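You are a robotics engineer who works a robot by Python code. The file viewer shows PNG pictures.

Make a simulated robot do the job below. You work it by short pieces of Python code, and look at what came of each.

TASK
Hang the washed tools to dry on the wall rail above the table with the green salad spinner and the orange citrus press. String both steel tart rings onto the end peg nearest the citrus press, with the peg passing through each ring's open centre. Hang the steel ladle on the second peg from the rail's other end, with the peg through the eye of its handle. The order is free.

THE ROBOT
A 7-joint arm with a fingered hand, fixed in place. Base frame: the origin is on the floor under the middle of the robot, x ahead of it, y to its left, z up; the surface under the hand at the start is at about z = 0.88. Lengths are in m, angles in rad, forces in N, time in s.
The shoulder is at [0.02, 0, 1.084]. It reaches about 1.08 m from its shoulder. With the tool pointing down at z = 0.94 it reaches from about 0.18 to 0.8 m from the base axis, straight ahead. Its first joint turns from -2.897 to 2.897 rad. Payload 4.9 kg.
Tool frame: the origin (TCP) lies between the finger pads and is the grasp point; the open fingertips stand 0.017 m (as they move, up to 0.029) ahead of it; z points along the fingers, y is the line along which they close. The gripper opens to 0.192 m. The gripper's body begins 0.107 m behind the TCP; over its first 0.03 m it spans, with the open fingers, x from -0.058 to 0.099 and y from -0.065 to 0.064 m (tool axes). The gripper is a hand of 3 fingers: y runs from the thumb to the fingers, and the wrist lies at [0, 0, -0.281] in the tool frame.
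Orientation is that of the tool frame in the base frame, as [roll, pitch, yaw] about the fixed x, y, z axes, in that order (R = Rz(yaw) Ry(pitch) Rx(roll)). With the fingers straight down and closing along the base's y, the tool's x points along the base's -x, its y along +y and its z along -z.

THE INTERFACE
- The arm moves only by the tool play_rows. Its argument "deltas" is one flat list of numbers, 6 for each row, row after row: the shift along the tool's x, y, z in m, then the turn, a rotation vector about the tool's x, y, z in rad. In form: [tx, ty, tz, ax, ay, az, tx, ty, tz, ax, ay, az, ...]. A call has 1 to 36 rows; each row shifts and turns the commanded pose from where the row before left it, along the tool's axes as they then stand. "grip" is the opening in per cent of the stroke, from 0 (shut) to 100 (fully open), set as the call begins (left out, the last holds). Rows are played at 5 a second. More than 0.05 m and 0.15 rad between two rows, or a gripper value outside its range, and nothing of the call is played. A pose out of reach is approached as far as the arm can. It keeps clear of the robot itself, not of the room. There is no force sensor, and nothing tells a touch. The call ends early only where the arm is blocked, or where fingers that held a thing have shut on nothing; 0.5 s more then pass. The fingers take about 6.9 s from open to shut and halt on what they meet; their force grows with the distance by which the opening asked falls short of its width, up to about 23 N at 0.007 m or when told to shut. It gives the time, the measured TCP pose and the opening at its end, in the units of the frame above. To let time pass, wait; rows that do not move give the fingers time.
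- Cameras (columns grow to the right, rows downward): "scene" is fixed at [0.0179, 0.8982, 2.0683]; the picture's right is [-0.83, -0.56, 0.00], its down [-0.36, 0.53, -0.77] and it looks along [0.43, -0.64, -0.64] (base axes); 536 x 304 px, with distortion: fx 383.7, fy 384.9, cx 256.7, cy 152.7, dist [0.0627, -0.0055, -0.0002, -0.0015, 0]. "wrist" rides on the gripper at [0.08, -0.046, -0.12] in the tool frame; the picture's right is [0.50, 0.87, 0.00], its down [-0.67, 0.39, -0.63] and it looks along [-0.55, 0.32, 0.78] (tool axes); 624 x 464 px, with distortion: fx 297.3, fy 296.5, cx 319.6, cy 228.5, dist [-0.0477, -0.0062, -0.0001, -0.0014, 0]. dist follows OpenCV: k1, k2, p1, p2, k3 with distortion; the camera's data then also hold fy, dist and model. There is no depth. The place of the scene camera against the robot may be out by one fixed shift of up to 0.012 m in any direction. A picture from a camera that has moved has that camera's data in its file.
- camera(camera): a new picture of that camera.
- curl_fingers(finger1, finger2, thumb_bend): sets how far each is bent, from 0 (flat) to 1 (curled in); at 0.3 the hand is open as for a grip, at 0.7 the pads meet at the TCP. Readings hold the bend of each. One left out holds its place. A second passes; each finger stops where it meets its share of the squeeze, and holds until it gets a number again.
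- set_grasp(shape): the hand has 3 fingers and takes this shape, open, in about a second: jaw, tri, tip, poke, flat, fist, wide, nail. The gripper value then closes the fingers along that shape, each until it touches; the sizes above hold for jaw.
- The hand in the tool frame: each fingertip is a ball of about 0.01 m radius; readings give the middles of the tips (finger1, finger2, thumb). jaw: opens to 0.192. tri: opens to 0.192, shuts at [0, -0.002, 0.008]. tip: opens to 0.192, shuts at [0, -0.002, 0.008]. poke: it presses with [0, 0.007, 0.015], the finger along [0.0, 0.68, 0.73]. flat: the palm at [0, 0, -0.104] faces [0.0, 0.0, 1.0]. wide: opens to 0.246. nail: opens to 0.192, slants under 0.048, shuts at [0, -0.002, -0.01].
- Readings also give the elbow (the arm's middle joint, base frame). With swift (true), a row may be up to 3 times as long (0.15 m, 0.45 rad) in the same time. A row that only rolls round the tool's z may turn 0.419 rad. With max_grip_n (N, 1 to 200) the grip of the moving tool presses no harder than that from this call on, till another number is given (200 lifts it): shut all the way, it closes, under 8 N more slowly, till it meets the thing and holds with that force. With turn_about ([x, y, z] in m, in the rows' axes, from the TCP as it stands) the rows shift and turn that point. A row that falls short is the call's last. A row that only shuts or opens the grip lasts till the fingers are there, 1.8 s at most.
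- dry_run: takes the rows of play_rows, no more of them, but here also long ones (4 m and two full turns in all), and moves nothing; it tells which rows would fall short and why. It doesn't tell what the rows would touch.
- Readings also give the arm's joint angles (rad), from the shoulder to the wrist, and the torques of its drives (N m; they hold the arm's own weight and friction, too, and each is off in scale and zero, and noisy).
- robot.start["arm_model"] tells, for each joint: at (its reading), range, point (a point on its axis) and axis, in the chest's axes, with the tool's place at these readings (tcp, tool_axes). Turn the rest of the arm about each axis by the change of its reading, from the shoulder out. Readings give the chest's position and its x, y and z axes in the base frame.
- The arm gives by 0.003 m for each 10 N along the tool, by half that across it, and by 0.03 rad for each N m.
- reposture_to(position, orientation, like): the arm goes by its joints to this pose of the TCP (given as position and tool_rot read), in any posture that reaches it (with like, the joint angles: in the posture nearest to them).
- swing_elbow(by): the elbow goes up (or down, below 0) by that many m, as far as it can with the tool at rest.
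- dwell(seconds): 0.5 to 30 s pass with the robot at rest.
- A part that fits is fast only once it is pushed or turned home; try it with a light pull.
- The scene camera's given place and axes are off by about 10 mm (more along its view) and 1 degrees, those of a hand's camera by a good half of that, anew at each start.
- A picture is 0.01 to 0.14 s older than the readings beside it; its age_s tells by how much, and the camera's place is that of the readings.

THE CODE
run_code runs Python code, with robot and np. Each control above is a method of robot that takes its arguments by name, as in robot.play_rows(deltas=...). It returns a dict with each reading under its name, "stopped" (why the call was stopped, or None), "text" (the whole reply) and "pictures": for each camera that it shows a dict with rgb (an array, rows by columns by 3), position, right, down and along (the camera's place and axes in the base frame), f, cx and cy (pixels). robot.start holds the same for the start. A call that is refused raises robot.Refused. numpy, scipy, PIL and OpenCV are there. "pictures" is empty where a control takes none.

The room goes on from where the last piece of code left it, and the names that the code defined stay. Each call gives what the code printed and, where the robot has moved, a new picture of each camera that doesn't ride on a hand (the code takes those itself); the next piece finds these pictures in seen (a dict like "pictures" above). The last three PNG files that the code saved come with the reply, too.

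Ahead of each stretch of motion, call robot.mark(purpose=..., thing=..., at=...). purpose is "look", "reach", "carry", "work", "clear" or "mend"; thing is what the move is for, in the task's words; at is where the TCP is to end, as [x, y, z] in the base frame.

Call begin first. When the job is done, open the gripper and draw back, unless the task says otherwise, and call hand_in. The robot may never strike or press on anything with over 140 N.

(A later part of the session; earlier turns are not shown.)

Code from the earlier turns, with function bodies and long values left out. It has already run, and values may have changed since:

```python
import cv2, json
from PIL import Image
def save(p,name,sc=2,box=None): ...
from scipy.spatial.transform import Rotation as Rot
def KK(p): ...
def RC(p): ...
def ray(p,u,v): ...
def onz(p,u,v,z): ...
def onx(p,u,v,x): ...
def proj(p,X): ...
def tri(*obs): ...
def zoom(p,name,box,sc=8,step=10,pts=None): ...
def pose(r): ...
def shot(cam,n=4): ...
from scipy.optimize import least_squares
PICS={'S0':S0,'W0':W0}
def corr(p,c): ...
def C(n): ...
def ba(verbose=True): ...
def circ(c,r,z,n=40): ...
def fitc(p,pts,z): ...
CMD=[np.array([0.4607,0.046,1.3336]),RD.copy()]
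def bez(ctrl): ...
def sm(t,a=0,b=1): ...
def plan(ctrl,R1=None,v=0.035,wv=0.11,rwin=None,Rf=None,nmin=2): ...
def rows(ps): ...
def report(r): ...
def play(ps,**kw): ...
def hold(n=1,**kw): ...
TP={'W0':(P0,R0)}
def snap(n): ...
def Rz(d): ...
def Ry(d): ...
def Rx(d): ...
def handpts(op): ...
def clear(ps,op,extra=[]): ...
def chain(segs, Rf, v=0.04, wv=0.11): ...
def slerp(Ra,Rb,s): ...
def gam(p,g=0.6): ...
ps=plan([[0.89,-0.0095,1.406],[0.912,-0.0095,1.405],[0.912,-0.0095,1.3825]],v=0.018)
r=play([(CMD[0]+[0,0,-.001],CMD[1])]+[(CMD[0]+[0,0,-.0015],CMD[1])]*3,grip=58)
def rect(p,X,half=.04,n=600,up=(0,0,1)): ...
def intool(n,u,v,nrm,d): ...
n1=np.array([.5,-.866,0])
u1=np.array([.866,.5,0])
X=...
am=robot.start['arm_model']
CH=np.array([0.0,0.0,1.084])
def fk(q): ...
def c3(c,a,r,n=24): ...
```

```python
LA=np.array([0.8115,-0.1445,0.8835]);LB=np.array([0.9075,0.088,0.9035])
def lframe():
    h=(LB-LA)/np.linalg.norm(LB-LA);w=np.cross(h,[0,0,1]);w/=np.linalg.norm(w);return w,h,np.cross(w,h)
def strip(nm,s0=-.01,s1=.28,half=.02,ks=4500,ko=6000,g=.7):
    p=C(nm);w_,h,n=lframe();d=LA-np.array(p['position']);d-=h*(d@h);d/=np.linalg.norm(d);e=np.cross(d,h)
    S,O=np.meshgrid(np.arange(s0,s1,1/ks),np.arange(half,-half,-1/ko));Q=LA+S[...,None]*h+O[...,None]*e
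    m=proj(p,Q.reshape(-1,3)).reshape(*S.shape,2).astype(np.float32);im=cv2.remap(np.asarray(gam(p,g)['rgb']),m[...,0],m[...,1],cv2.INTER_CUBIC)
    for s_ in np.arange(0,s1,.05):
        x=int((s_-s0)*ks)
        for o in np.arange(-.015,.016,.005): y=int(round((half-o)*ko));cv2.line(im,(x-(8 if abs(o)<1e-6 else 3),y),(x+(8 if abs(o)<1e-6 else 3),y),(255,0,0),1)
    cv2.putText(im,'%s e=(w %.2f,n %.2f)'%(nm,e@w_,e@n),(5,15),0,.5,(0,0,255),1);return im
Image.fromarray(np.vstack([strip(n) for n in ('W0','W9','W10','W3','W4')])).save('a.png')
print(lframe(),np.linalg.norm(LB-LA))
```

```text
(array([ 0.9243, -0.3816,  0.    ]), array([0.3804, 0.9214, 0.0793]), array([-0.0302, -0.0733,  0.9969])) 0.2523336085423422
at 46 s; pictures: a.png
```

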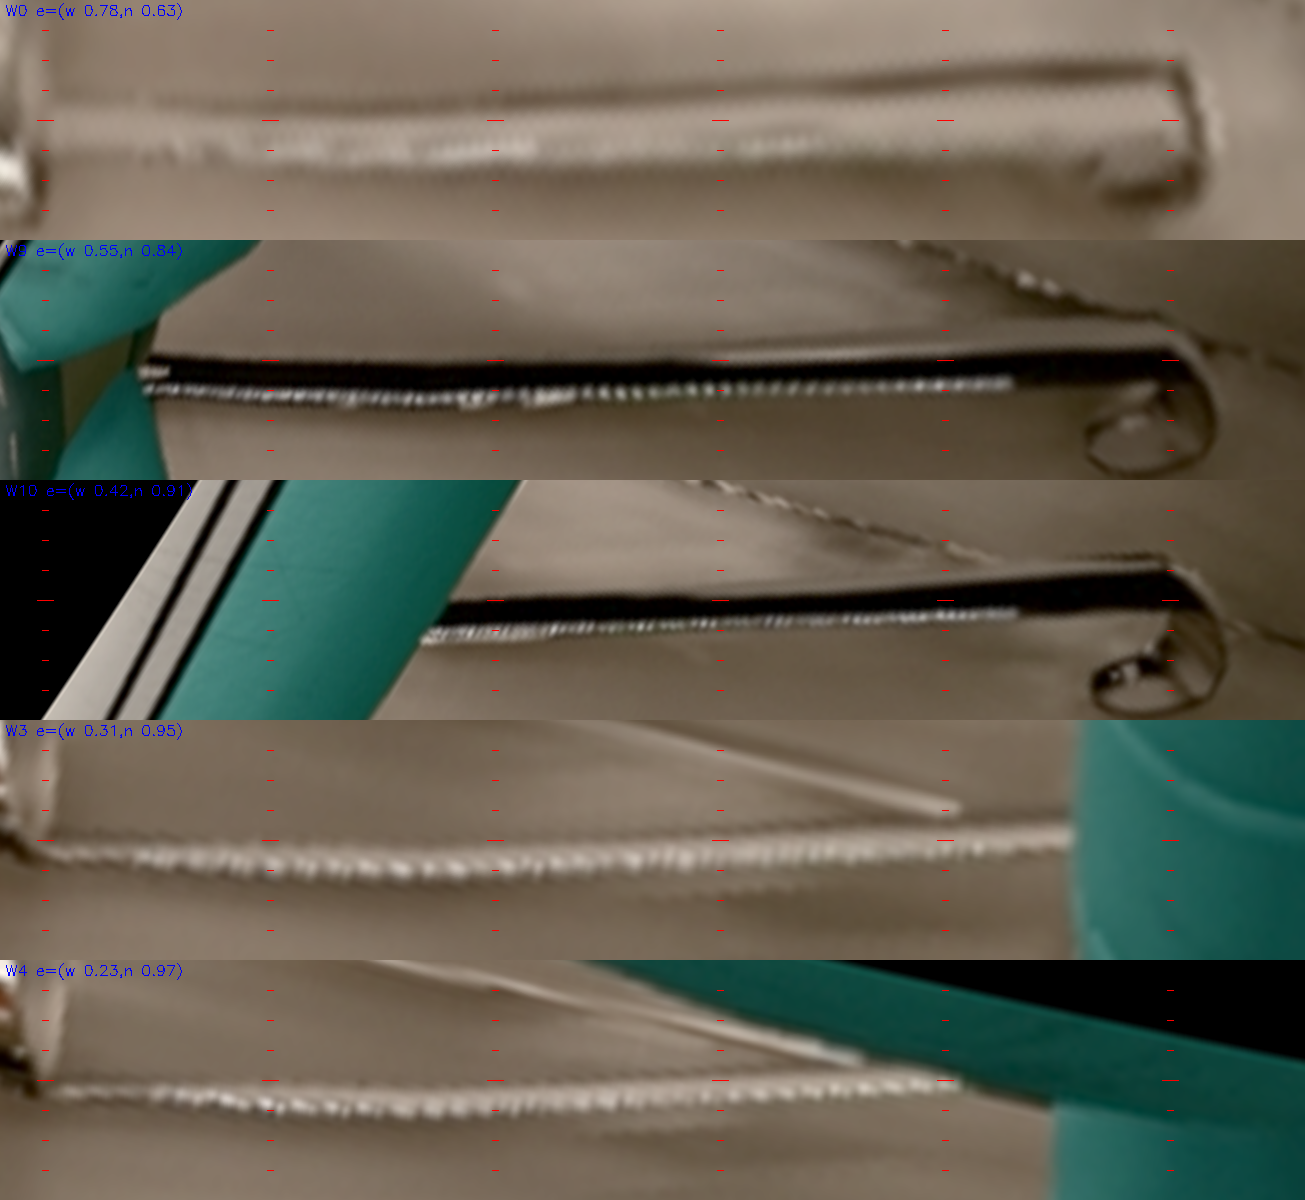

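```python
LO=np.array(am['range'])[:,0];HI=np.array(am['range'])[:,1]
def ik(P,R,q0):
    q0=np.clip(q0,LO+1e-3,HI-1e-3)
    def f(q):
        p,r,_,_=fk(q);return np.r_[(p-P)*10,Rot.from_matrix(R.T@r).as_rotvec()*3,(q-q0)*.01]
    s=least_squares(f,q0,bounds=(LO,HI));return s.x,np.abs(s.fun[:6]).max()
def armpts(q):
    P,R,pts,axs=fk(q);W=pts[5];a=axs[5];o=[]
    for t in (-.04,0,.04,.08,.11): o.append(c3(W+a*t,a,.04))
    o.append(c3(W+a*.125,a,.03))
    for t in np.arange(.03,.27,.02): o.append(c3(W+a*.083-axs[4]*t,axs[4],.042))
    for t in np.arange(.25,.36,.03): o.append(c3(W+a*.03-axs[4]*t,axs[4],.075))
    for t in (.04,.08,.11): o.append(c3(W+axs[6]*t,axs[6],.04))
    for t in (.14,.17): o.append(c3(W+axs[6]*t,axs[6],.066))
    o.append(P+np.array([[.1,-.058,-.13],[.11,-.064,-.12],[.1,-.04,-.11],[.085,-.07,-.11],[.1,-.058,-.15]])@R.T)
    return np.vstack(o)
def dists(X):
    def cyl(c,r,zt):
        dr=np.linalg.norm(X[:,:2]-c,axis=1)-r;dz=X[:,2]-zt
        return np.where((dr>0)|(dz>0),np.hypot(np.maximum(dr,0),np.maximum(dz,0)),np.maximum(dr,dz)).min()
    def box(lo,hi): return np.linalg.norm(np.maximum(0,np.maximum(np.array(lo)-X,X-np.array(hi))),axis=1).min()
    return {k:round(float(v),3) for k,v in dict(lid=cyl([.649,.2975],.179,1.095),hub=cyl([.649,.297],.05,1.16),crank=cyl([.650,.214],.012,1.23),lh=box([.498,.25,1],[.511,.345,1.13]),press=box([.58,-.33,.88],[.785,-.205,1.31]),lever=cyl([.655,-.265],.015,1.7),wall=box([.98,-1,0],[2,1,2]),splash=box([.96,-1,.8],[1,1,.976]),rings=box([.88,-.052,1.335],[1,.033,1.425]),peg3=box([.878,.105,1.41],[1,.114,1.425])).items()}
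def armcheck(ps,q0,show=False):
    q=np.array(q0,float);best={}
    for P,R in ps:
        q,e=ik(P,R,q);d=dists(armpts(q))
        if show:print(P,np.round(q,2),round(e,3),d['lid'],d['crank'])
        for k in d:best[k]=min(best.get(k,9),d[k])
    return q,best
w0=np.array([.9243,-.3816,0]);h0=np.array([.3816,.9243,0]);Z=np.array([0,0,1.])
def Rgrasp(phi,kap,tilt=35,slope=7.5):
    sl,ph=np.radians(slope),np.radians(phi);h=h0*np.cos(sl)+Z*np.sin(sl);n=np.cross(w0,h)
    R=np.c_[h,w0*np.cos(ph)+n*np.sin(ph),w0*np.sin(ph)-n*np.cos(ph)];e=np.radians(phi+tilt);m=w0*np.cos(e)+n*np.sin(e)
    return Rot.from_rotvec(m*np.radians(kap)).as_matrix()@R
G=np.array([.897,.057,.901])
for phi,kap in ((22,0),(22,12),(25,12),(25,18),(30,18)):
    R=Rgrasp(phi,kap);q,e=ik(G-R@[0,0,.002],R,[0,.9,.3,.5,0,1.3,.4]);print(phi,kap,R[:,2],np.round(q,2),round(e,4),fk(q)[2][5],dists(armpts(q)))
RG=Rgrasp(22,14)
keep=[CMD[0].copy(),CMD[1].copy()]
CMD[0]=np.array([.845,-.0095,1.385])
ps=plan([[.78,-.0095,1.33],[.885,.04,1.17],G+[0,0,.11]],RG,v=.035,rwin=(0,.95));print(len(ps),armcheck(ps,[-.05,-.3,1.5,.4,0,.1,-1.05],True),clear(ps,.1))
CMD[0],CMD[1]=keep
```

```text
22 0 [ 0.3924 -0.0311 -0.9192] [-0.17  1.05  0.28  0.39 -0.12  1.03  0.63] 0.0 [0.7859 0.0657 1.1614] {'lid': 0.014, 'hub': 0.077, 'crank': 0.033, 'lh': 0.116, 'press': 0.186, 'lever': 0.25, 'wall': 0.067, 'splash': 0.072, 'rings': 0.151, 'peg3': 0.228}
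22 12 [ 0.4425  0.1295 -0.8873] [-0.12  0.92  0.38  0.46  0.1   0.9   0.34] 0.0 [0.7718 0.0203 1.1523] {'lid': 0.03, 'hub': 0.116, 'crank': 0.07, 'lh': 0.15, 'press': 0.159, 'lever': 0.229, 'wall': 0.074, 'splash': 0.076, 'rings': 0.173, 'peg3': 0.234}
25 12 [ 0.4854  0.109  -0.8674] [-0.13  0.84  0.45  0.53  0.06  0.8   0.36] 0.0 [0.7596 0.0261 1.1467] {'lid': 0.02, 'hub': 0.109, 'crank': 0.064, 'lh': 0.145, 'press': 0.165, 'lever': 0.237, 'wall': 0.08, 'splash': 0.081, 'rings': 0.184, 'peg3': 0.248}
25 18 [ 0.4984  0.1909 -0.8456] [-0.09  0.83  0.46  0.53  0.2   0.79  0.17] 0.0 [0.7559 0.0029 1.1405] {'lid': 0.025, 'hub': 0.131, 'crank': 0.085, 'lh': 0.163, 'press': 0.152, 'lever': 0.218, 'wall': 0.082, 'splash': 0.08, 'rings': 0.185, 'peg3': 0.239}
30 18 [ 0.5666  0.1575 -0.8087] [-0.11  0.73  0.54  0.62  0.16  0.63  0.19] 0.0001 [0.7366 0.0124 1.1301] {'lid': 0.015, 'hub': 0.119, 'crank': 0.074, 'lh': 0.153, 'press': 0.163, 'lever': 0.223, 'wall': 0.093, 'splash': 0.089, 'rings': 0.207, 'peg3': 0.263}
[ 0.8408 -0.0094  1.3811] [-0.08 -0.34  1.66  0.17 -0.75  0.11 -0.3 ] 0.001 0.194 0.147
[ 0.8313 -0.0083  1.3674] [-0.05 -0.43  1.66  0.33 -1.09  0.08  0.08] 0.001 0.184 0.157
[ 0.8256 -0.0059  1.3503] [-0.08 -0.46  1.63  0.41 -1.04  0.14  0.09] 0.0 0.178 0.149
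[ 0.824  -0.003   1.3335] [-0.11 -0.45  1.56  0.48 -0.95  0.22  0.09] 0.0 0.162 0.14
[0.8245 0.     1.318 ] [-0.13 -0.41  1.48  0.52 -0.86  0.3   0.09] 0.0 0.15 0.131
[0.8263 0.0031 1.3031] [-0.15 -0.35  1.41  0.54 -0.76  0.38  0.08] 0.0 0.141 0.124
[0.8289 0.0062 1.2883] [-0.17 -0.29  1.33  0.54 -0.67  0.46  0.08] 0.0 0.135 0.119
[0.8322 0.0094 1.2735] [-0.18 -0.21  1.26  0.52 -0.59  0.54  0.08] 0.0 0.132 0.116
[0.836  0.0127 1.2585] [-0.19 -0.13  1.19  0.5  -0.5   0.62  0.09] 0.0 0.13 0.107
[0.8404 0.016  1.2431] [-0.19 -0.05  1.11  0.47 -0.42  0.7   0.1 ] 0.0 0.13 0.1
[0.8451 0.0195 1.2271] [-0.18  0.05  1.03  0.44 -0.34  0.77  0.11] 0.0 0.13 0.094
[0.8502 0.0231 1.2104] [-0.18  0.15  0.95  0.4  -0.27  0.85  0.13] 0.0 0.127 0.092
[0.8557 0.0269 1.1926] [-0.17  0.26  0.86  0.36 -0.2   0.93  0.15] 0.0 0.124 0.094
[0.8616 0.0308 1.1733] [-0.15  0.37  0.77  0.32 -0.13  1.    0.18] 0.0 0.119 0.099
[0.8681 0.0351 1.1519] [-0.14  0.5   0.66  0.28 -0.06  1.08  0.21] 0.0 0.113 0.107
[0.8752 0.0398 1.1268] [-0.13  0.64  0.54  0.24  0.    1.15  0.25] 0.0 0.103 0.118
[0.8832 0.0453 1.0954] [-0.11  0.79  0.41  0.21  0.07  1.21  0.29] 0.0 0.088 0.112
[0.8903 0.0505 1.0619] [-0.1   0.91  0.33  0.19  0.11  1.22  0.32] 0.0 0.068 0.1
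[0.8947 0.0544 1.0338] [-0.1   0.93  0.34  0.19  0.12  1.19  0.32] 0.0 0.05 0.09
[0.8965 0.0564 1.0167] [-0.11  0.93  0.37  0.2   0.12  1.16  0.32] 0.0 0.042 0.083
[0.897 0.057 1.011] [-0.11  0.93  0.38  0.2   0.12  1.15  0.32] 0.0 0.039 0.081
21 (array([-0.1074,  0.9266,  0.3839,  0.1988,  0.1181,  1.1515,  0.3224]), {'lid': 0.039, 'hub': 0.143, 'crank': 0.081, 'lh': 0.178, 'press': 0.142, 'lever': 0.18, 'wall': 0.074, 'splash': 0.161, 'rings': 0.052, 'peg3': 0.115}) {'spin': (0.037, 20, 13), 'crank': (0.09, 11, 13), 'press': (0.12, 1, 10), 'lever': (0.185, 0, 12), 'pbase': (0.225, 20, 6), 'wall': (0.028, 20, 0), 'splash': (0.035, 20, 4)}
at 46 s; pictures: none, as the robot has not moved
```

```python
r=play(plan([[.89,-.0095,1.385],[.85,-.0095,1.385]],v=.03))
snap('W14')
robot.mark(purpose='reach',thing='steel ladle',at=[0.897,0.057,0.901])
HV=G-0.035*w0+[0,0,.085]
ps=plan([[.78,-.0095,1.32],[.85,.04,1.15],HV],RG,v=.035,rwin=(0,.95));d=robot.dry_run(deltas=rows(ps));ac=armcheck(ps,r['joint angles']);print(len(ps),d['text'],ac)
assert 'every row' in d['text'] and min(ac[1].values())>.025
r=play(ps,grip=15);print(dists(armpts(r['joint angles'])))
snap('W15');snap('S15');zoom(PICS['W15'],'a.png',(0,0,624,464),2,step=50,pts=proj(C('W15'),[G,LA,LB]))
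```

```text
t 47.5 stopped None pos [ 0.8508 -0.0097  1.3849] err [ 0.0008 -0.0002 -0.0001] rerr [-0.002   0.0001 -0.0028] open 0.1115 
 tips [[0.0573, 0.0322, 0.008], [-0.0584, 0.0315, 0.0072], [-0.0001, -0.066, 0.0084]] bend [0.47, 0.47, 0.47] 
 q [-0.058, -0.302, 1.569, 0.262, -0.923, 0.068, -0.127] tau [-0.16, -16.07, -27.23, -18.07, -0.85, -1.36, -0.08]
21 every row is in reach
fingertips at the last pose, as now bent (base frame): [[0.906, 0.117, 1.005], [0.885, 0.009, 0.977], [0.81, 0.09, 0.952]] (array([-0.1309,  0.6432,  0.7259,  0.2605,  0.1131,  1.0294,  0.333 ]), {'lid': -0.001, 'hub': 0.121, 'crank': 0.063, 'lh': 0.168, 'press': 0.141, 'lever': 0.181, 'wall': 0.106, 'splash': 0.158, 'rings': 0.082, 'peg3': 0.137})
Traceback (most recent call last):
  File "code31", line 7, in <module>
    assert 'every row' in d['text'] and min(ac[1].values())>.025
           ^^^^^^^^^^^^^^^^^^^^^^^^^^^^^^^^^^^^^^^^^^^^^^^^^^^^^
AssertionError
at 47 s; pictures: scene
```

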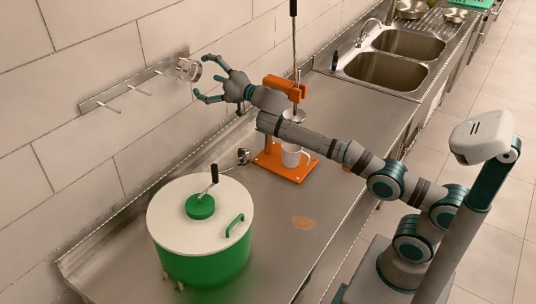

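```python
snap('S14');P,R=pose(r);qn=r['joint angles']
zoom(PICS['S14'],'a.png',(170,40,330,150),8,pts=proj(C('S14'),armpts(qn)[-5:]))
for HV,c2 in ((G+[0,0,.09],[.89,.02,1.15]),(G+[-.005,-.005,.08],[.89,.02,1.15])):
    ps=plan([[.79,-.0095,1.31],c2,HV],RG,v=.035,rwin=(0,.95));d=robot.dry_run(deltas=rows(ps));ac=armcheck(ps,qn);print(len(ps),d['text'],ac,clear(ps[-6:],.03))
print(min(dists(np.array([P+R@t for t,rr in handpts(.11)[:12]]))['rings'] for P,R in ps))
```

```text
21 every row is in reach
fingertips at the last pose, as now bent (base frame): [[0.938, 0.104, 1.01], [0.918, -0.005, 0.982], [0.842, 0.076, 0.957]] (array([-0.1074,  0.9076,  0.4368,  0.2039,  0.1203,  1.1129,  0.3172]), {'lid': 0.03, 'hub': 0.143, 'crank': 0.079, 'lh': 0.172, 'press': 0.14, 'lever': 0.181, 'wall': 0.074, 'splash': 0.144, 'rings': 0.059, 'peg3': 0.124}) {'spin': (0.031, 5, 13), 'crank': (0.126, 0, 13), 'press': (0.149, 2, 15), 'lever': (0.201, 0, 15), 'pbase': (0.224, 5, 6), 'wall': (0.046, 5, 2), 'splash': (0.033, 5, 0)}
22 every row is in reach
fingertips at the last pose, as now bent (base frame): [[0.933, 0.099, 1.0], [0.913, -0.01, 0.972], [0.837, 0.071, 0.946]] (array([-0.1014,  0.8542,  0.512 ,  0.2131,  0.1253,  1.0828,  0.3063]), {'lid': 0.03, 'hub': 0.143, 'crank': 0.081, 'lh': 0.173, 'press': 0.14, 'lever': 0.181, 'wall': 0.079, 'splash': 0.138, 'rings': 0.062, 'peg3': 0.128}) {'spin': (0.031, 5, 13), 'crank': (0.128, 0, 13), 'press': (0.145, 2, 15), 'lever': (0.198, 1, 15), 'pbase': (0.212, 5, 6), 'wall': (0.051, 5, 2), 'splash': (0.035, 5, 0)}
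0.021
at 47 s; pictures: scene, a.png
```

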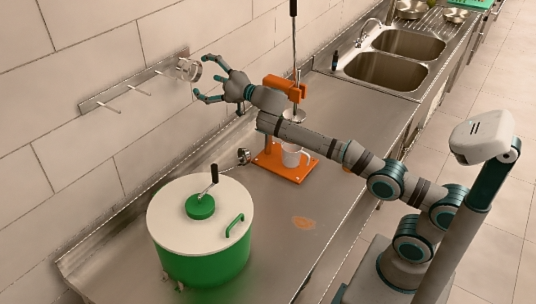

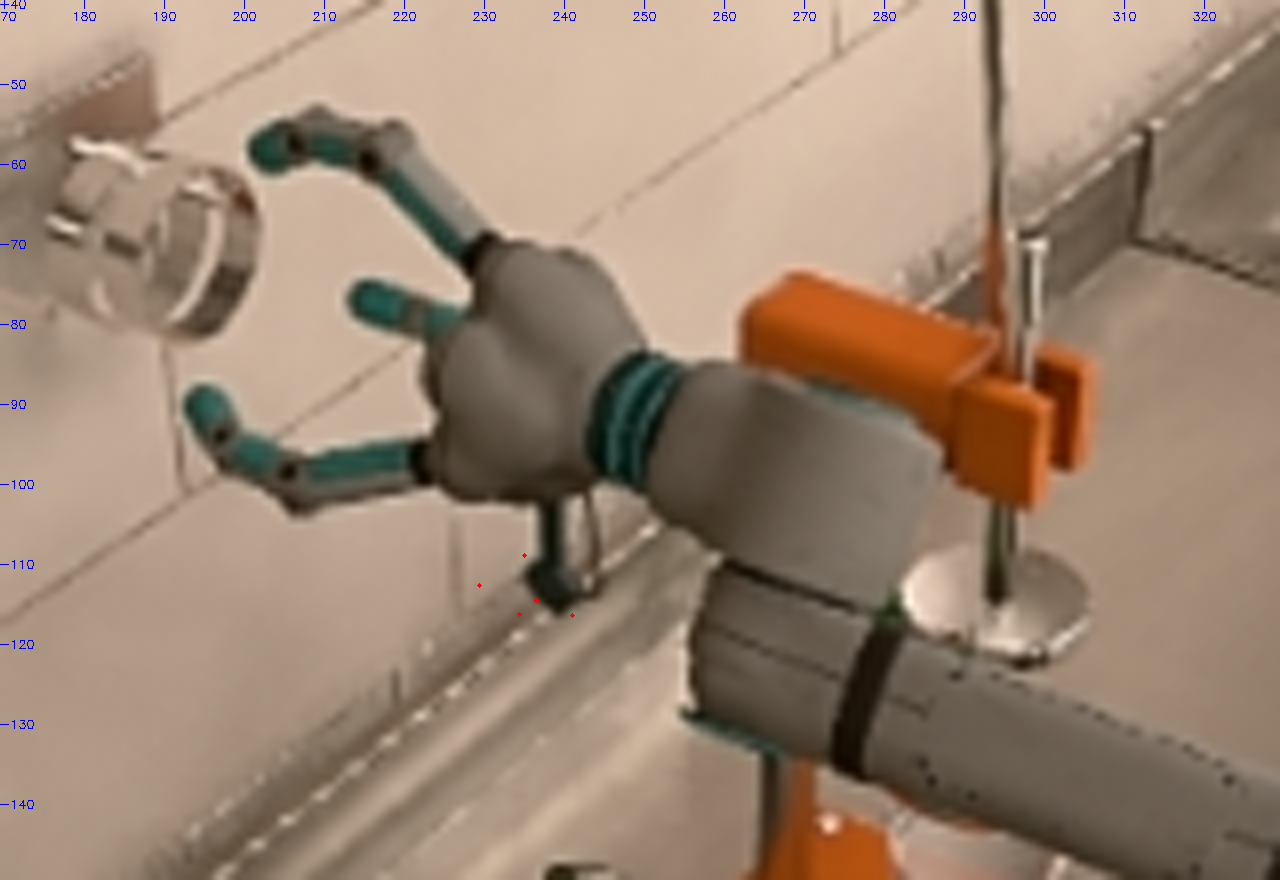

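```python
r=play(ps,grip=15);print(dists(armpts(r['joint angles'])))
snap('W15');snap('S15');zoom(PICS['W15'],'a.png',(0,0,624,464),2,step=50,pts=proj(C('W15'),[G,LA,LB]))
```

```text
t 52.1 stopped None pos [0.8916 0.0527 0.9796] err [-0.0004  0.0007 -0.0014] rerr [ 0.002  -0.004   0.0011] open 0.0287 
 tips [[0.0208, 0.0121, 0.008], [-0.0209, 0.0118, 0.0073], [-0.0001, -0.0245, 0.0075]] bend [0.64, 0.64, 0.64] 
 q [-0.101, 0.859, 0.442, 0.309, 0.126, 1.058, 0.304] tau [-0.18, -27.11, -26.38, -16.76, -1.02, -1.03, 0.08]
{'lid': 0.03, 'hub': 0.144, 'crank': 0.082, 'lh': 0.176, 'press': 0.153, 'lever': 0.226, 'wall': 0.078, 'splash': 0.136, 'rings': 0.117, 'peg3': 0.168}
at 52 s; pictures: scene, a.png
```

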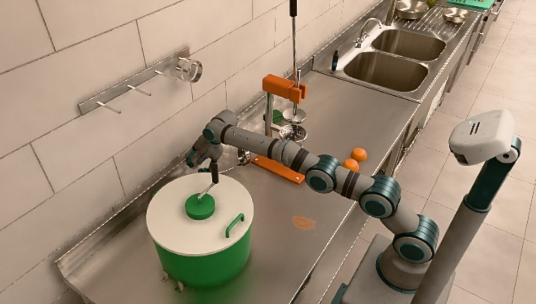

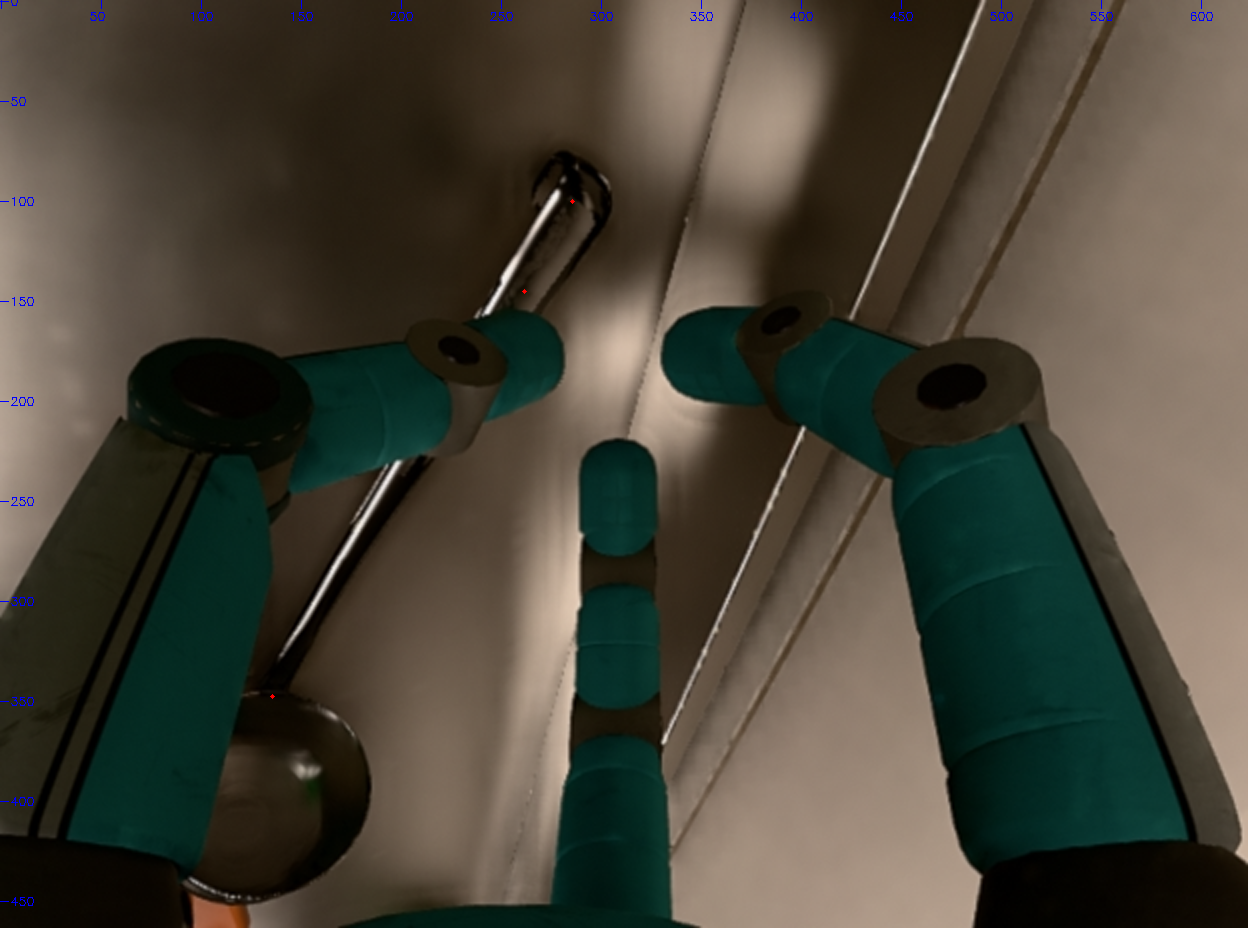

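```python
zoom(gam(PICS['W15'],.5),'a.png',(225,60,325,165),10)
Image.fromarray(np.vstack([strip(n,g=.5) for n in ('W15','W9','W10')])).save('b.png')
r=robot.curl_fingers(finger1=0.9,finger2=0.9);report(r)
snap('W16');save(gam(PICS['W16'],.7),'c.png',2)
```

```text
t 53.4 stopped None pos [0.8915 0.0526 0.98  ] err [-0.0005  0.0006 -0.001 ] rerr [ 0.0028 -0.0028 -0.0015] open 0.011 
 tips [[0.0072, -0.0005, -0.0029], [-0.0073, -0.0016, -0.0034], [-0.0001, -0.0245, 0.0075]] bend [0.74, 0.74, 0.64] 
 q [-0.101, 0.857, 0.442, 0.309, 0.126, 1.058, 0.302] tau [-0.57, -26.35, -26.03, -16.67, -1.01, -0.91, 0.1]
at 53 s; pictures: scene, a.png, b.png, c.png
```

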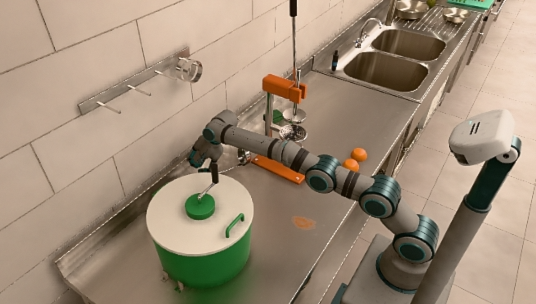

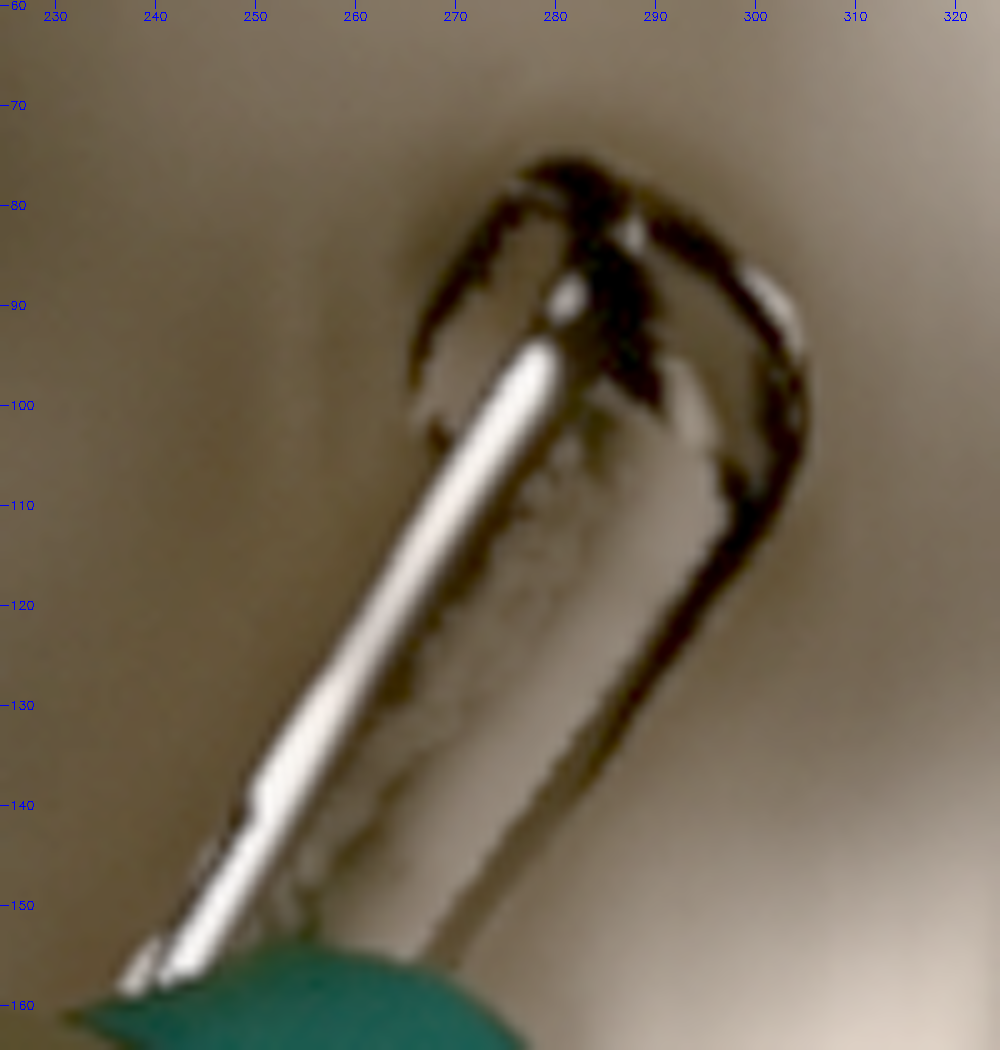

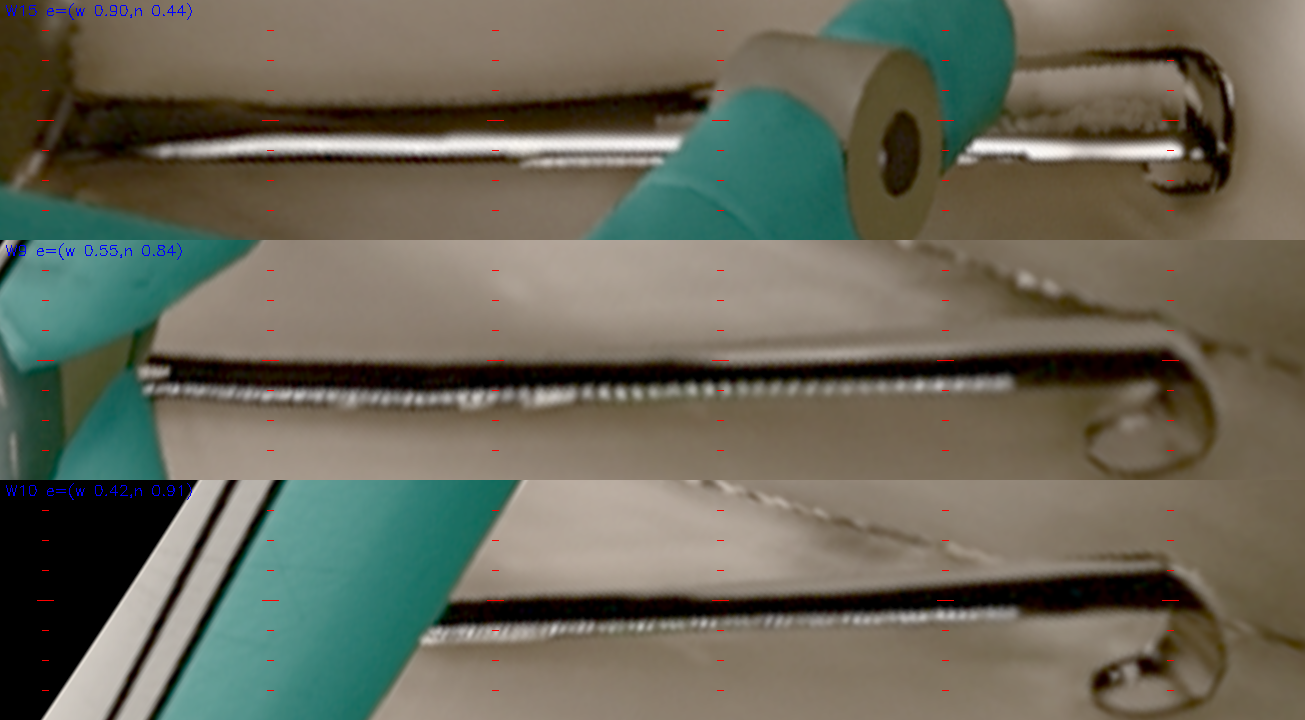

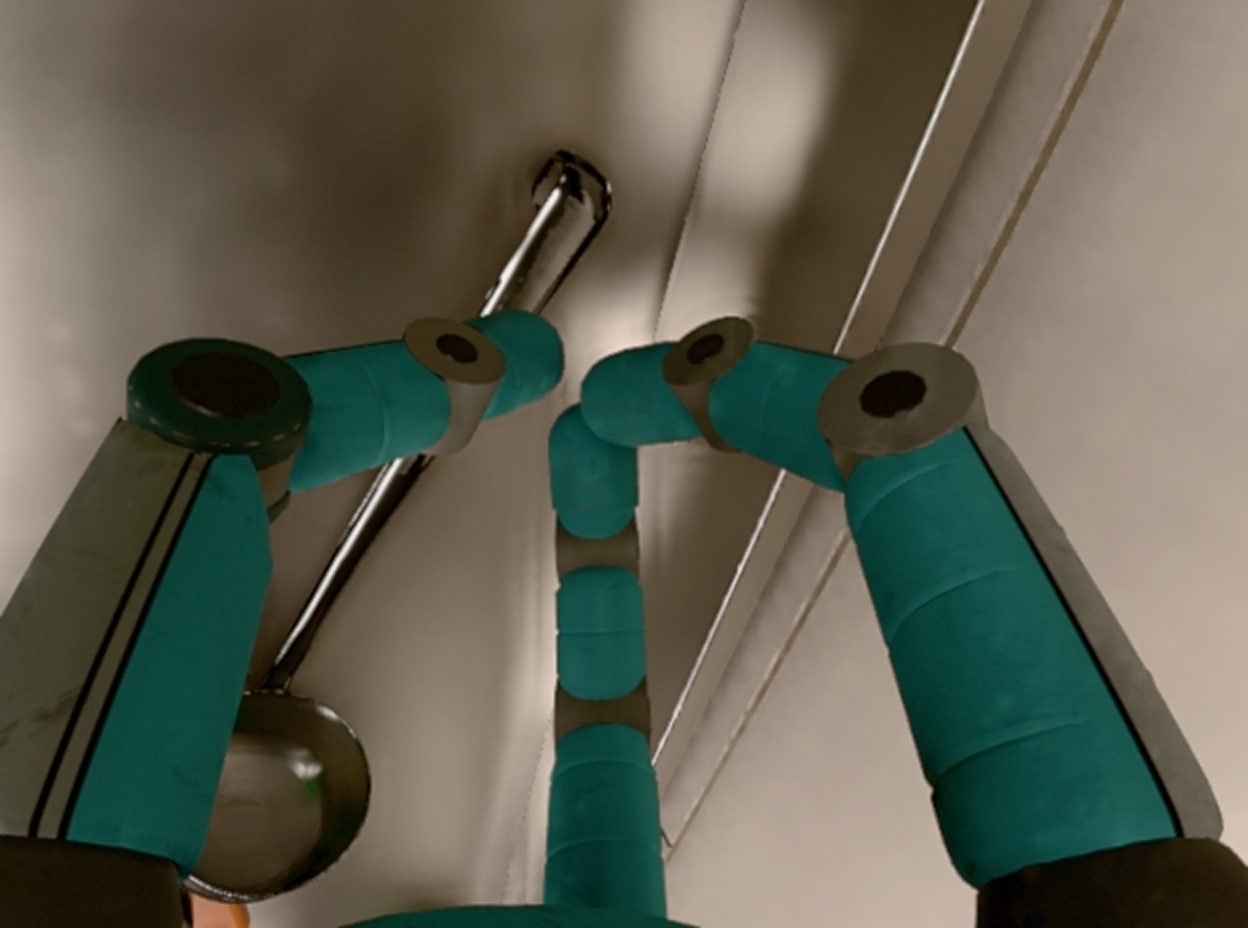

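```python
r=robot.curl_fingers(thumb_bend=0.623);report(r)
ft=np.array(r['fingertips']);w_,h_,n_=lframe()
Cs=LA+0.219*h_+0.0016*w_+0.0007*n_;print('Cs',Cs)
def rel(X): d=np.array(X)-Cs;return np.array([d@w0,d@h0,X[2]-0.8813])
for t in ft: print(rel(Cs+RG@(t-ft[2]))-rel(Cs))
T1=Cs-0.0225*w0;T1[2]=0.8813+0.0145
P1=T1-RG@ft[2]
ps=plan([P1+[0.012,-0.006,.045],P1+[0,0,.02],P1],v=.018);ac=armcheck(ps,r['joint angles']);print(P1,len(ps),ac,clear(ps,.03))
```

```text
t 54.4 stopped None pos [0.8915 0.0526 0.98  ] err [-0.0005  0.0006 -0.001 ] rerr [ 0.0028 -0.0028 -0.0015] open 0.0148 
 tips [[0.0074, -0.0019, -0.0033], [-0.007, -0.0029, -0.0035], [0.0005, -0.0288, 0.0072]] bend [0.74, 0.74, 0.62] 
 q [-0.101, 0.857, 0.442, 0.309, 0.126, 1.058, 0.302] tau [-0.44, -26.51, -26.33, -16.97, -0.97, -0.91, 0.14]
Cs [0.8963 0.0566 0.9016]
[0.0194 0.0056 0.0217]
[ 0.0214 -0.0082  0.0178]
[0. 0. 0.]
[0.8974 0.0559 0.9135] 7 (array([-0.1057,  0.9036,  0.4914,  0.314 ,  0.1333,  0.9537,  0.2917]), {'lid': 0.031, 'hub': 0.124, 'crank': 0.078, 'lh': 0.155, 'press': 0.151, 'lever': 0.223, 'wall': 0.07, 'splash': 0.082, 'rings': 0.116, 'peg3': 0.169}) {'spin': (0.032, 6, 13), 'crank': (0.146, 0, 13), 'press': (0.153, 1, 15), 'lever': (0.21, 0, 15), 'pbase': (0.191, 6, 6), 'wall': (0.042, 2, 2), 'splash': (0.024, 2, 0)}
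at 54 s; pictures: scene
```

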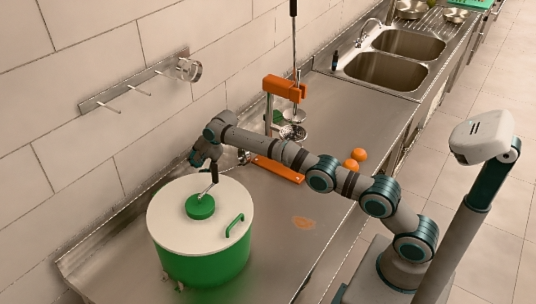

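```python
ps=plan([P1+[0,-0.001,.045],P1+[-.001,0,.02],P1],v=.018)
r=play(ps)
def tipsrel(r):
    P,R=pose(r);return np.array([rel(P+R@np.array(t)) for t in r['fingertips']])
print(tipsrel(r),dists(armpts(r['joint angles'])))
# ladle model in its own frame (w,h,n), origin LA
ss=np.array([0,.05,.1,.15,.19,.22,.25]);wc=np.array([.0005,.0003,.0005,.001,.0014,.0016,.002]);nc=np.array([-.002,-.0038,-.004,-.0025,-.0005,.0007,.0015]);hw=np.array([.005,.005,.0055,.007,.0085,.0094,.0097])
S_=np.linspace(0,.25,26)
EN=np.c_[np.interp(S_,ss,wc-hw),S_,np.interp(S_,ss,nc)];EF=np.c_[np.interp(S_,ss,wc+hw),S_,np.interp(S_,ss,nc)]
RL0=np.c_[w_,h_,n_]
snap('W17');zoom(gam(PICS['W17'],.6),'a.png',(100,80,420,464),3,step=20,pts=proj(C('W17'),LA+np.vstack([EN,EF])@RL0.T))
zoom(gam(PICS['W17'],.6),'b.png',(230,80,370,230),7,step=10)
```

```text
t 56.3 stopped None pos [0.8979 0.0561 0.9136] err [0.0005 0.0002 0.0001] rerr [ 0.0028 -0.0028 -0.0015] open 0.0147 
 tips [[0.0074, -0.0019, -0.0033], [-0.007, -0.0029, -0.0035], [0.0005, -0.0288, 0.0072]] bend [0.74, 0.75, 0.62] 
 q [-0.105, 0.899, 0.506, 0.3, 0.133, 0.962, 0.291] tau [-0.42, -26.6, -25.68, -17.46, -1.03, -0.83, 0.19]
[[-0.0027  0.0059  0.0363]
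 [-0.0008 -0.0078  0.0325]
 [-0.0222  0.0003  0.0147]] {'lid': 0.03, 'hub': 0.125, 'crank': 0.079, 'lh': 0.155, 'press': 0.154, 'lever': 0.225, 'wall': 0.074, 'splash': 0.083, 'rings': 0.163, 'peg3': 0.221}
at 56 s; pictures: scene, a.png, b.png
```

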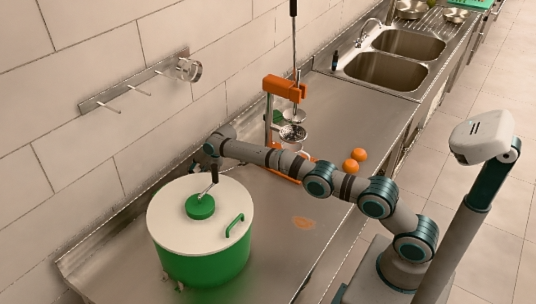

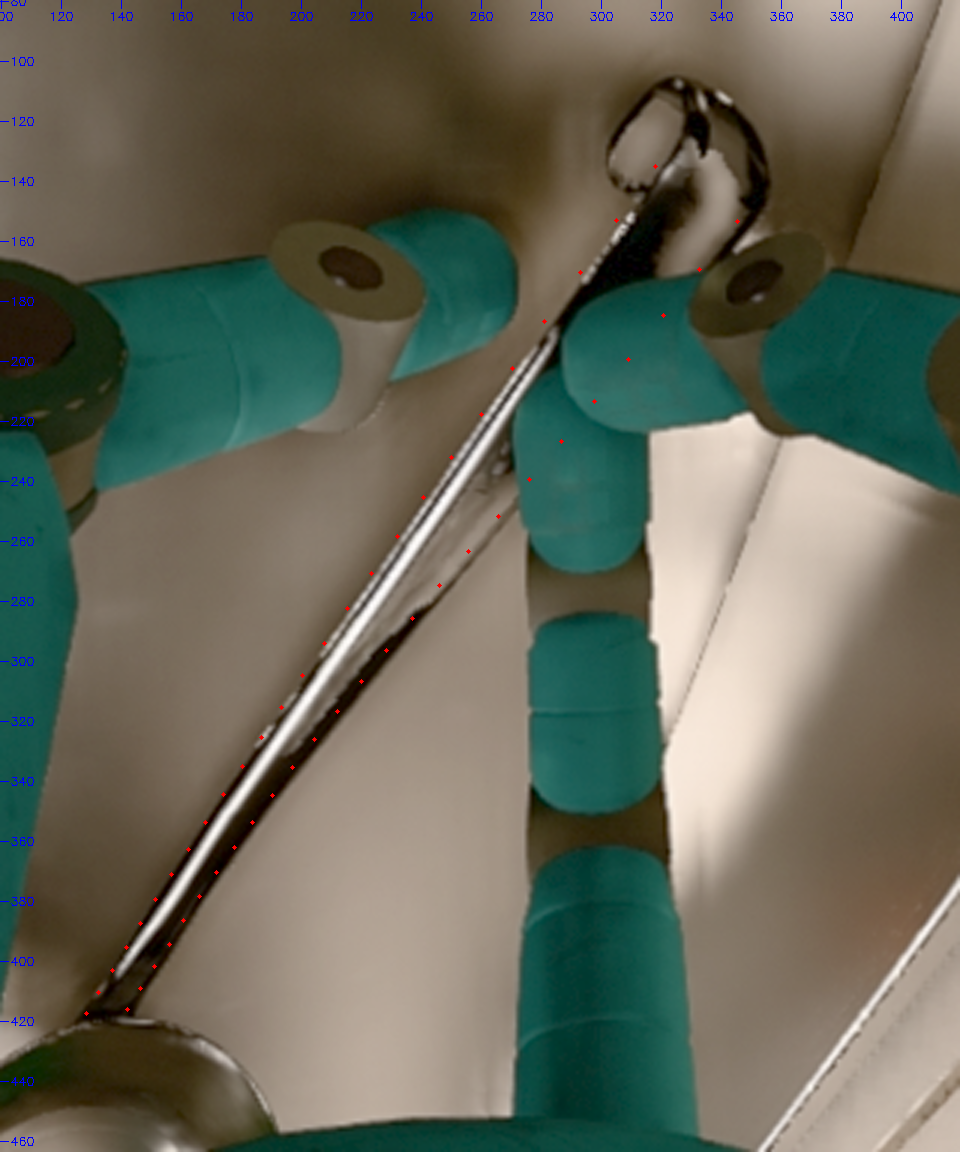

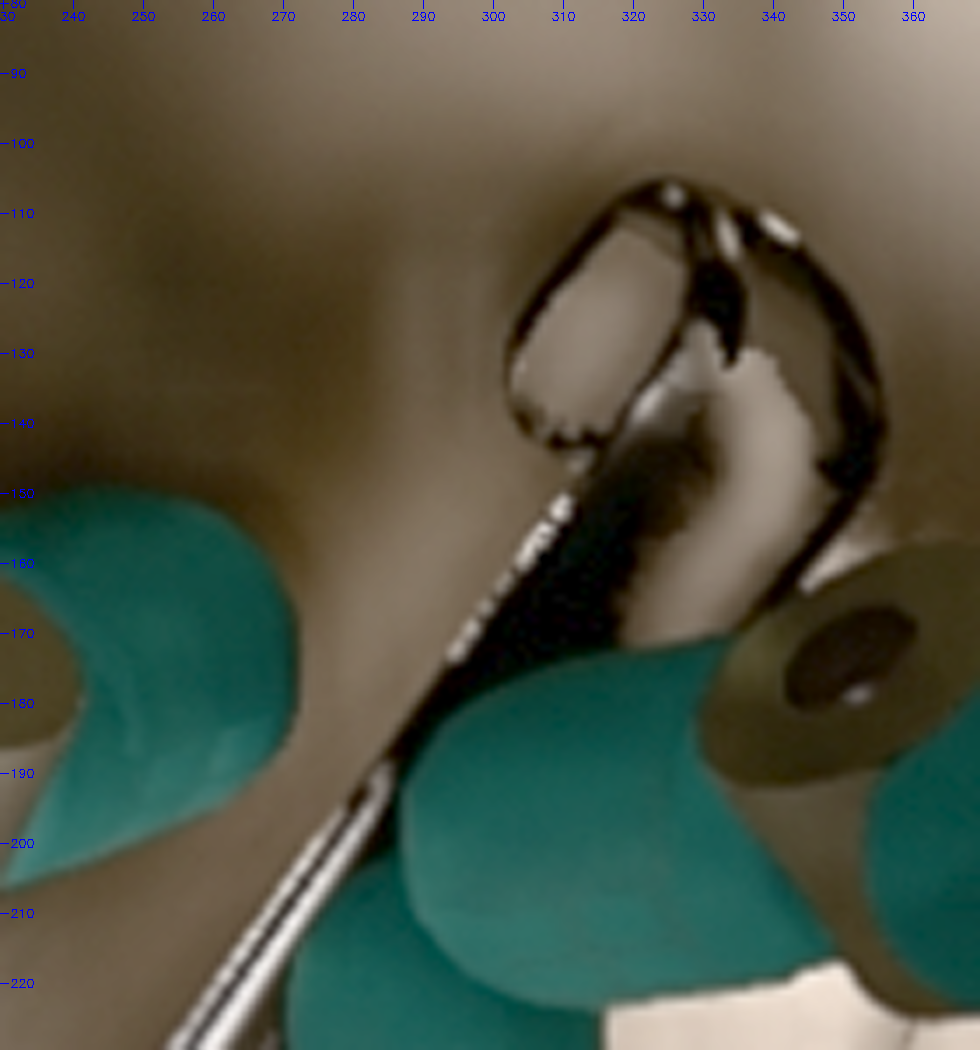

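```python
Pa=CMD[0].copy()
ps=[(Pa+w0*a+Z*b,RG) for a,b in ((.002,0),(.005,-.0005),(.0075,-.002),(.0095,-.0033),(.012,-.0038),(.0145,-.0038),(.017,-.0038),(.018,-.0038))]
r=play(ps);print(tipsrel(r))
snap('W18');zoom(gam(PICS['W18'],.6),'a.png',(100,80,420,464),3,step=20,pts=proj(C('W18'),LA+np.vstack([EN,EF])@RL0.T))
zoom(gam(PICS['W18'],.6),'b.png',(210,80,350,230),7,step=10)
```

```text
t 58.4 stopped None pos [0.9141 0.0476 0.9111] err [ 0.     -0.0014  0.0014] rerr [ 0.0015 -0.0023 -0.0002] open 0.0126 
 tips [[0.0077, -0.0031, -0.0067], [-0.0054, -0.0042, -0.0069], [0.0002, -0.0264, 0.0061]] bend [0.75, 0.76, 0.63] 
 q [-0.094, 1.063, 0.319, 0.279, 0.134, 1.004, 0.286] tau [-0.73, -25.93, -23.32, -14.65, -0.78, -0.44, 0.18]
[[ 0.0132  0.0034  0.0364]
 [ 0.0147 -0.0092  0.0328]
 [-0.0021 -0.0018  0.014 ]]
at 58 s; pictures: scene, a.png, b.png
```

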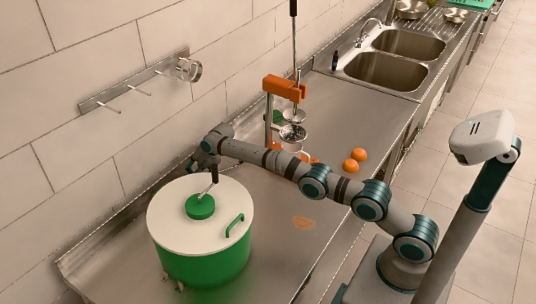

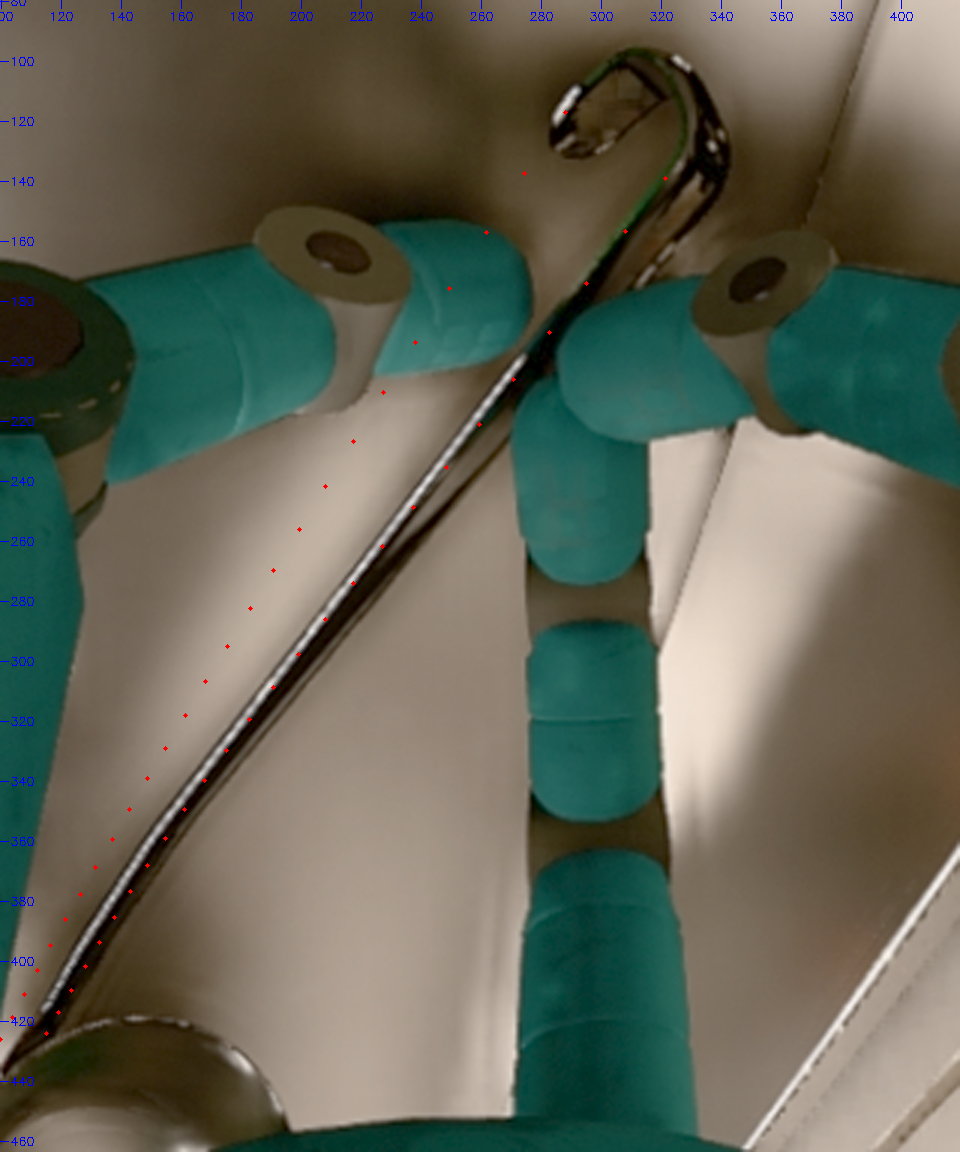

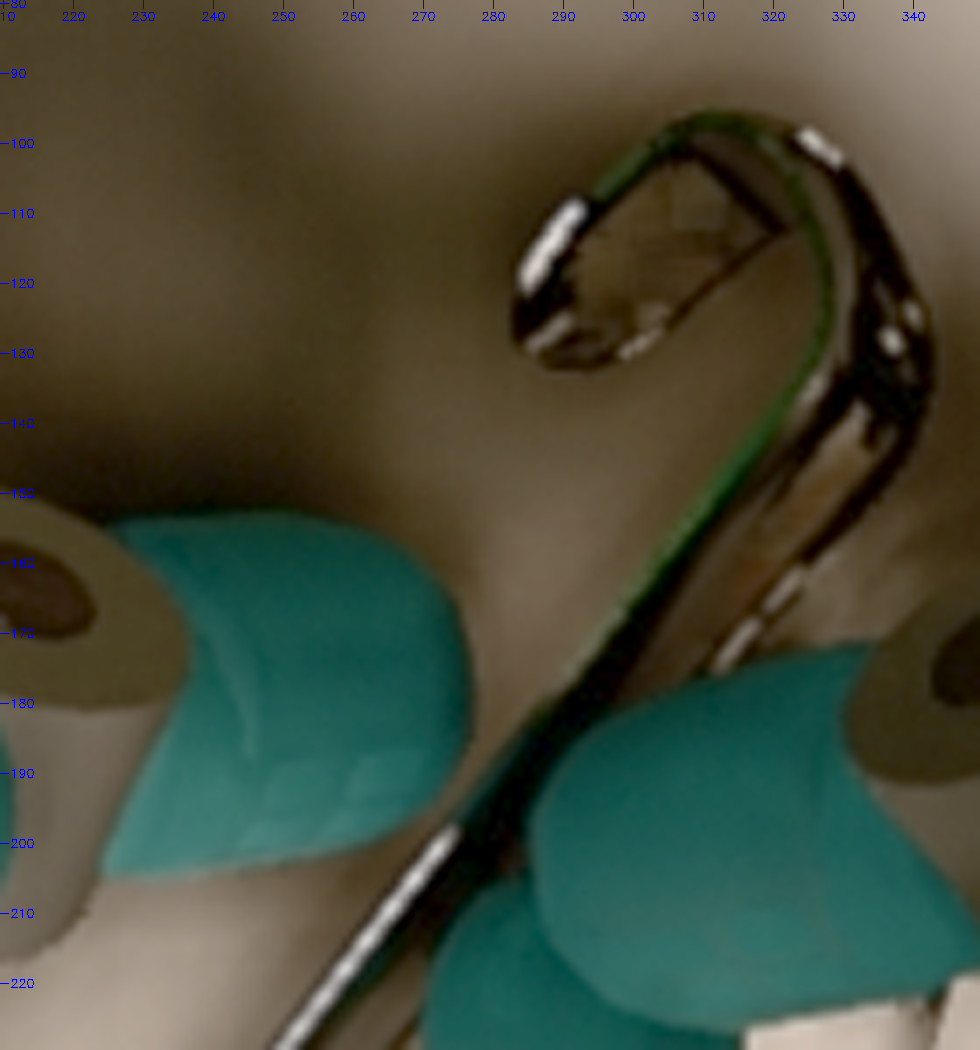

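```python
zoom(gam(PICS['W15'],.6),'a.png',(85,320,200,460),7,step=10)
zoom(gam(PICS['W17'],.6),'b.png',(70,394,210,464),9,step=10)
zoom(gam(PICS['W18'],.6),'c.png',(70,394,210,464),9,step=10)
```

```text
at 58 s; pictures: a.png, b.png, c.png
```

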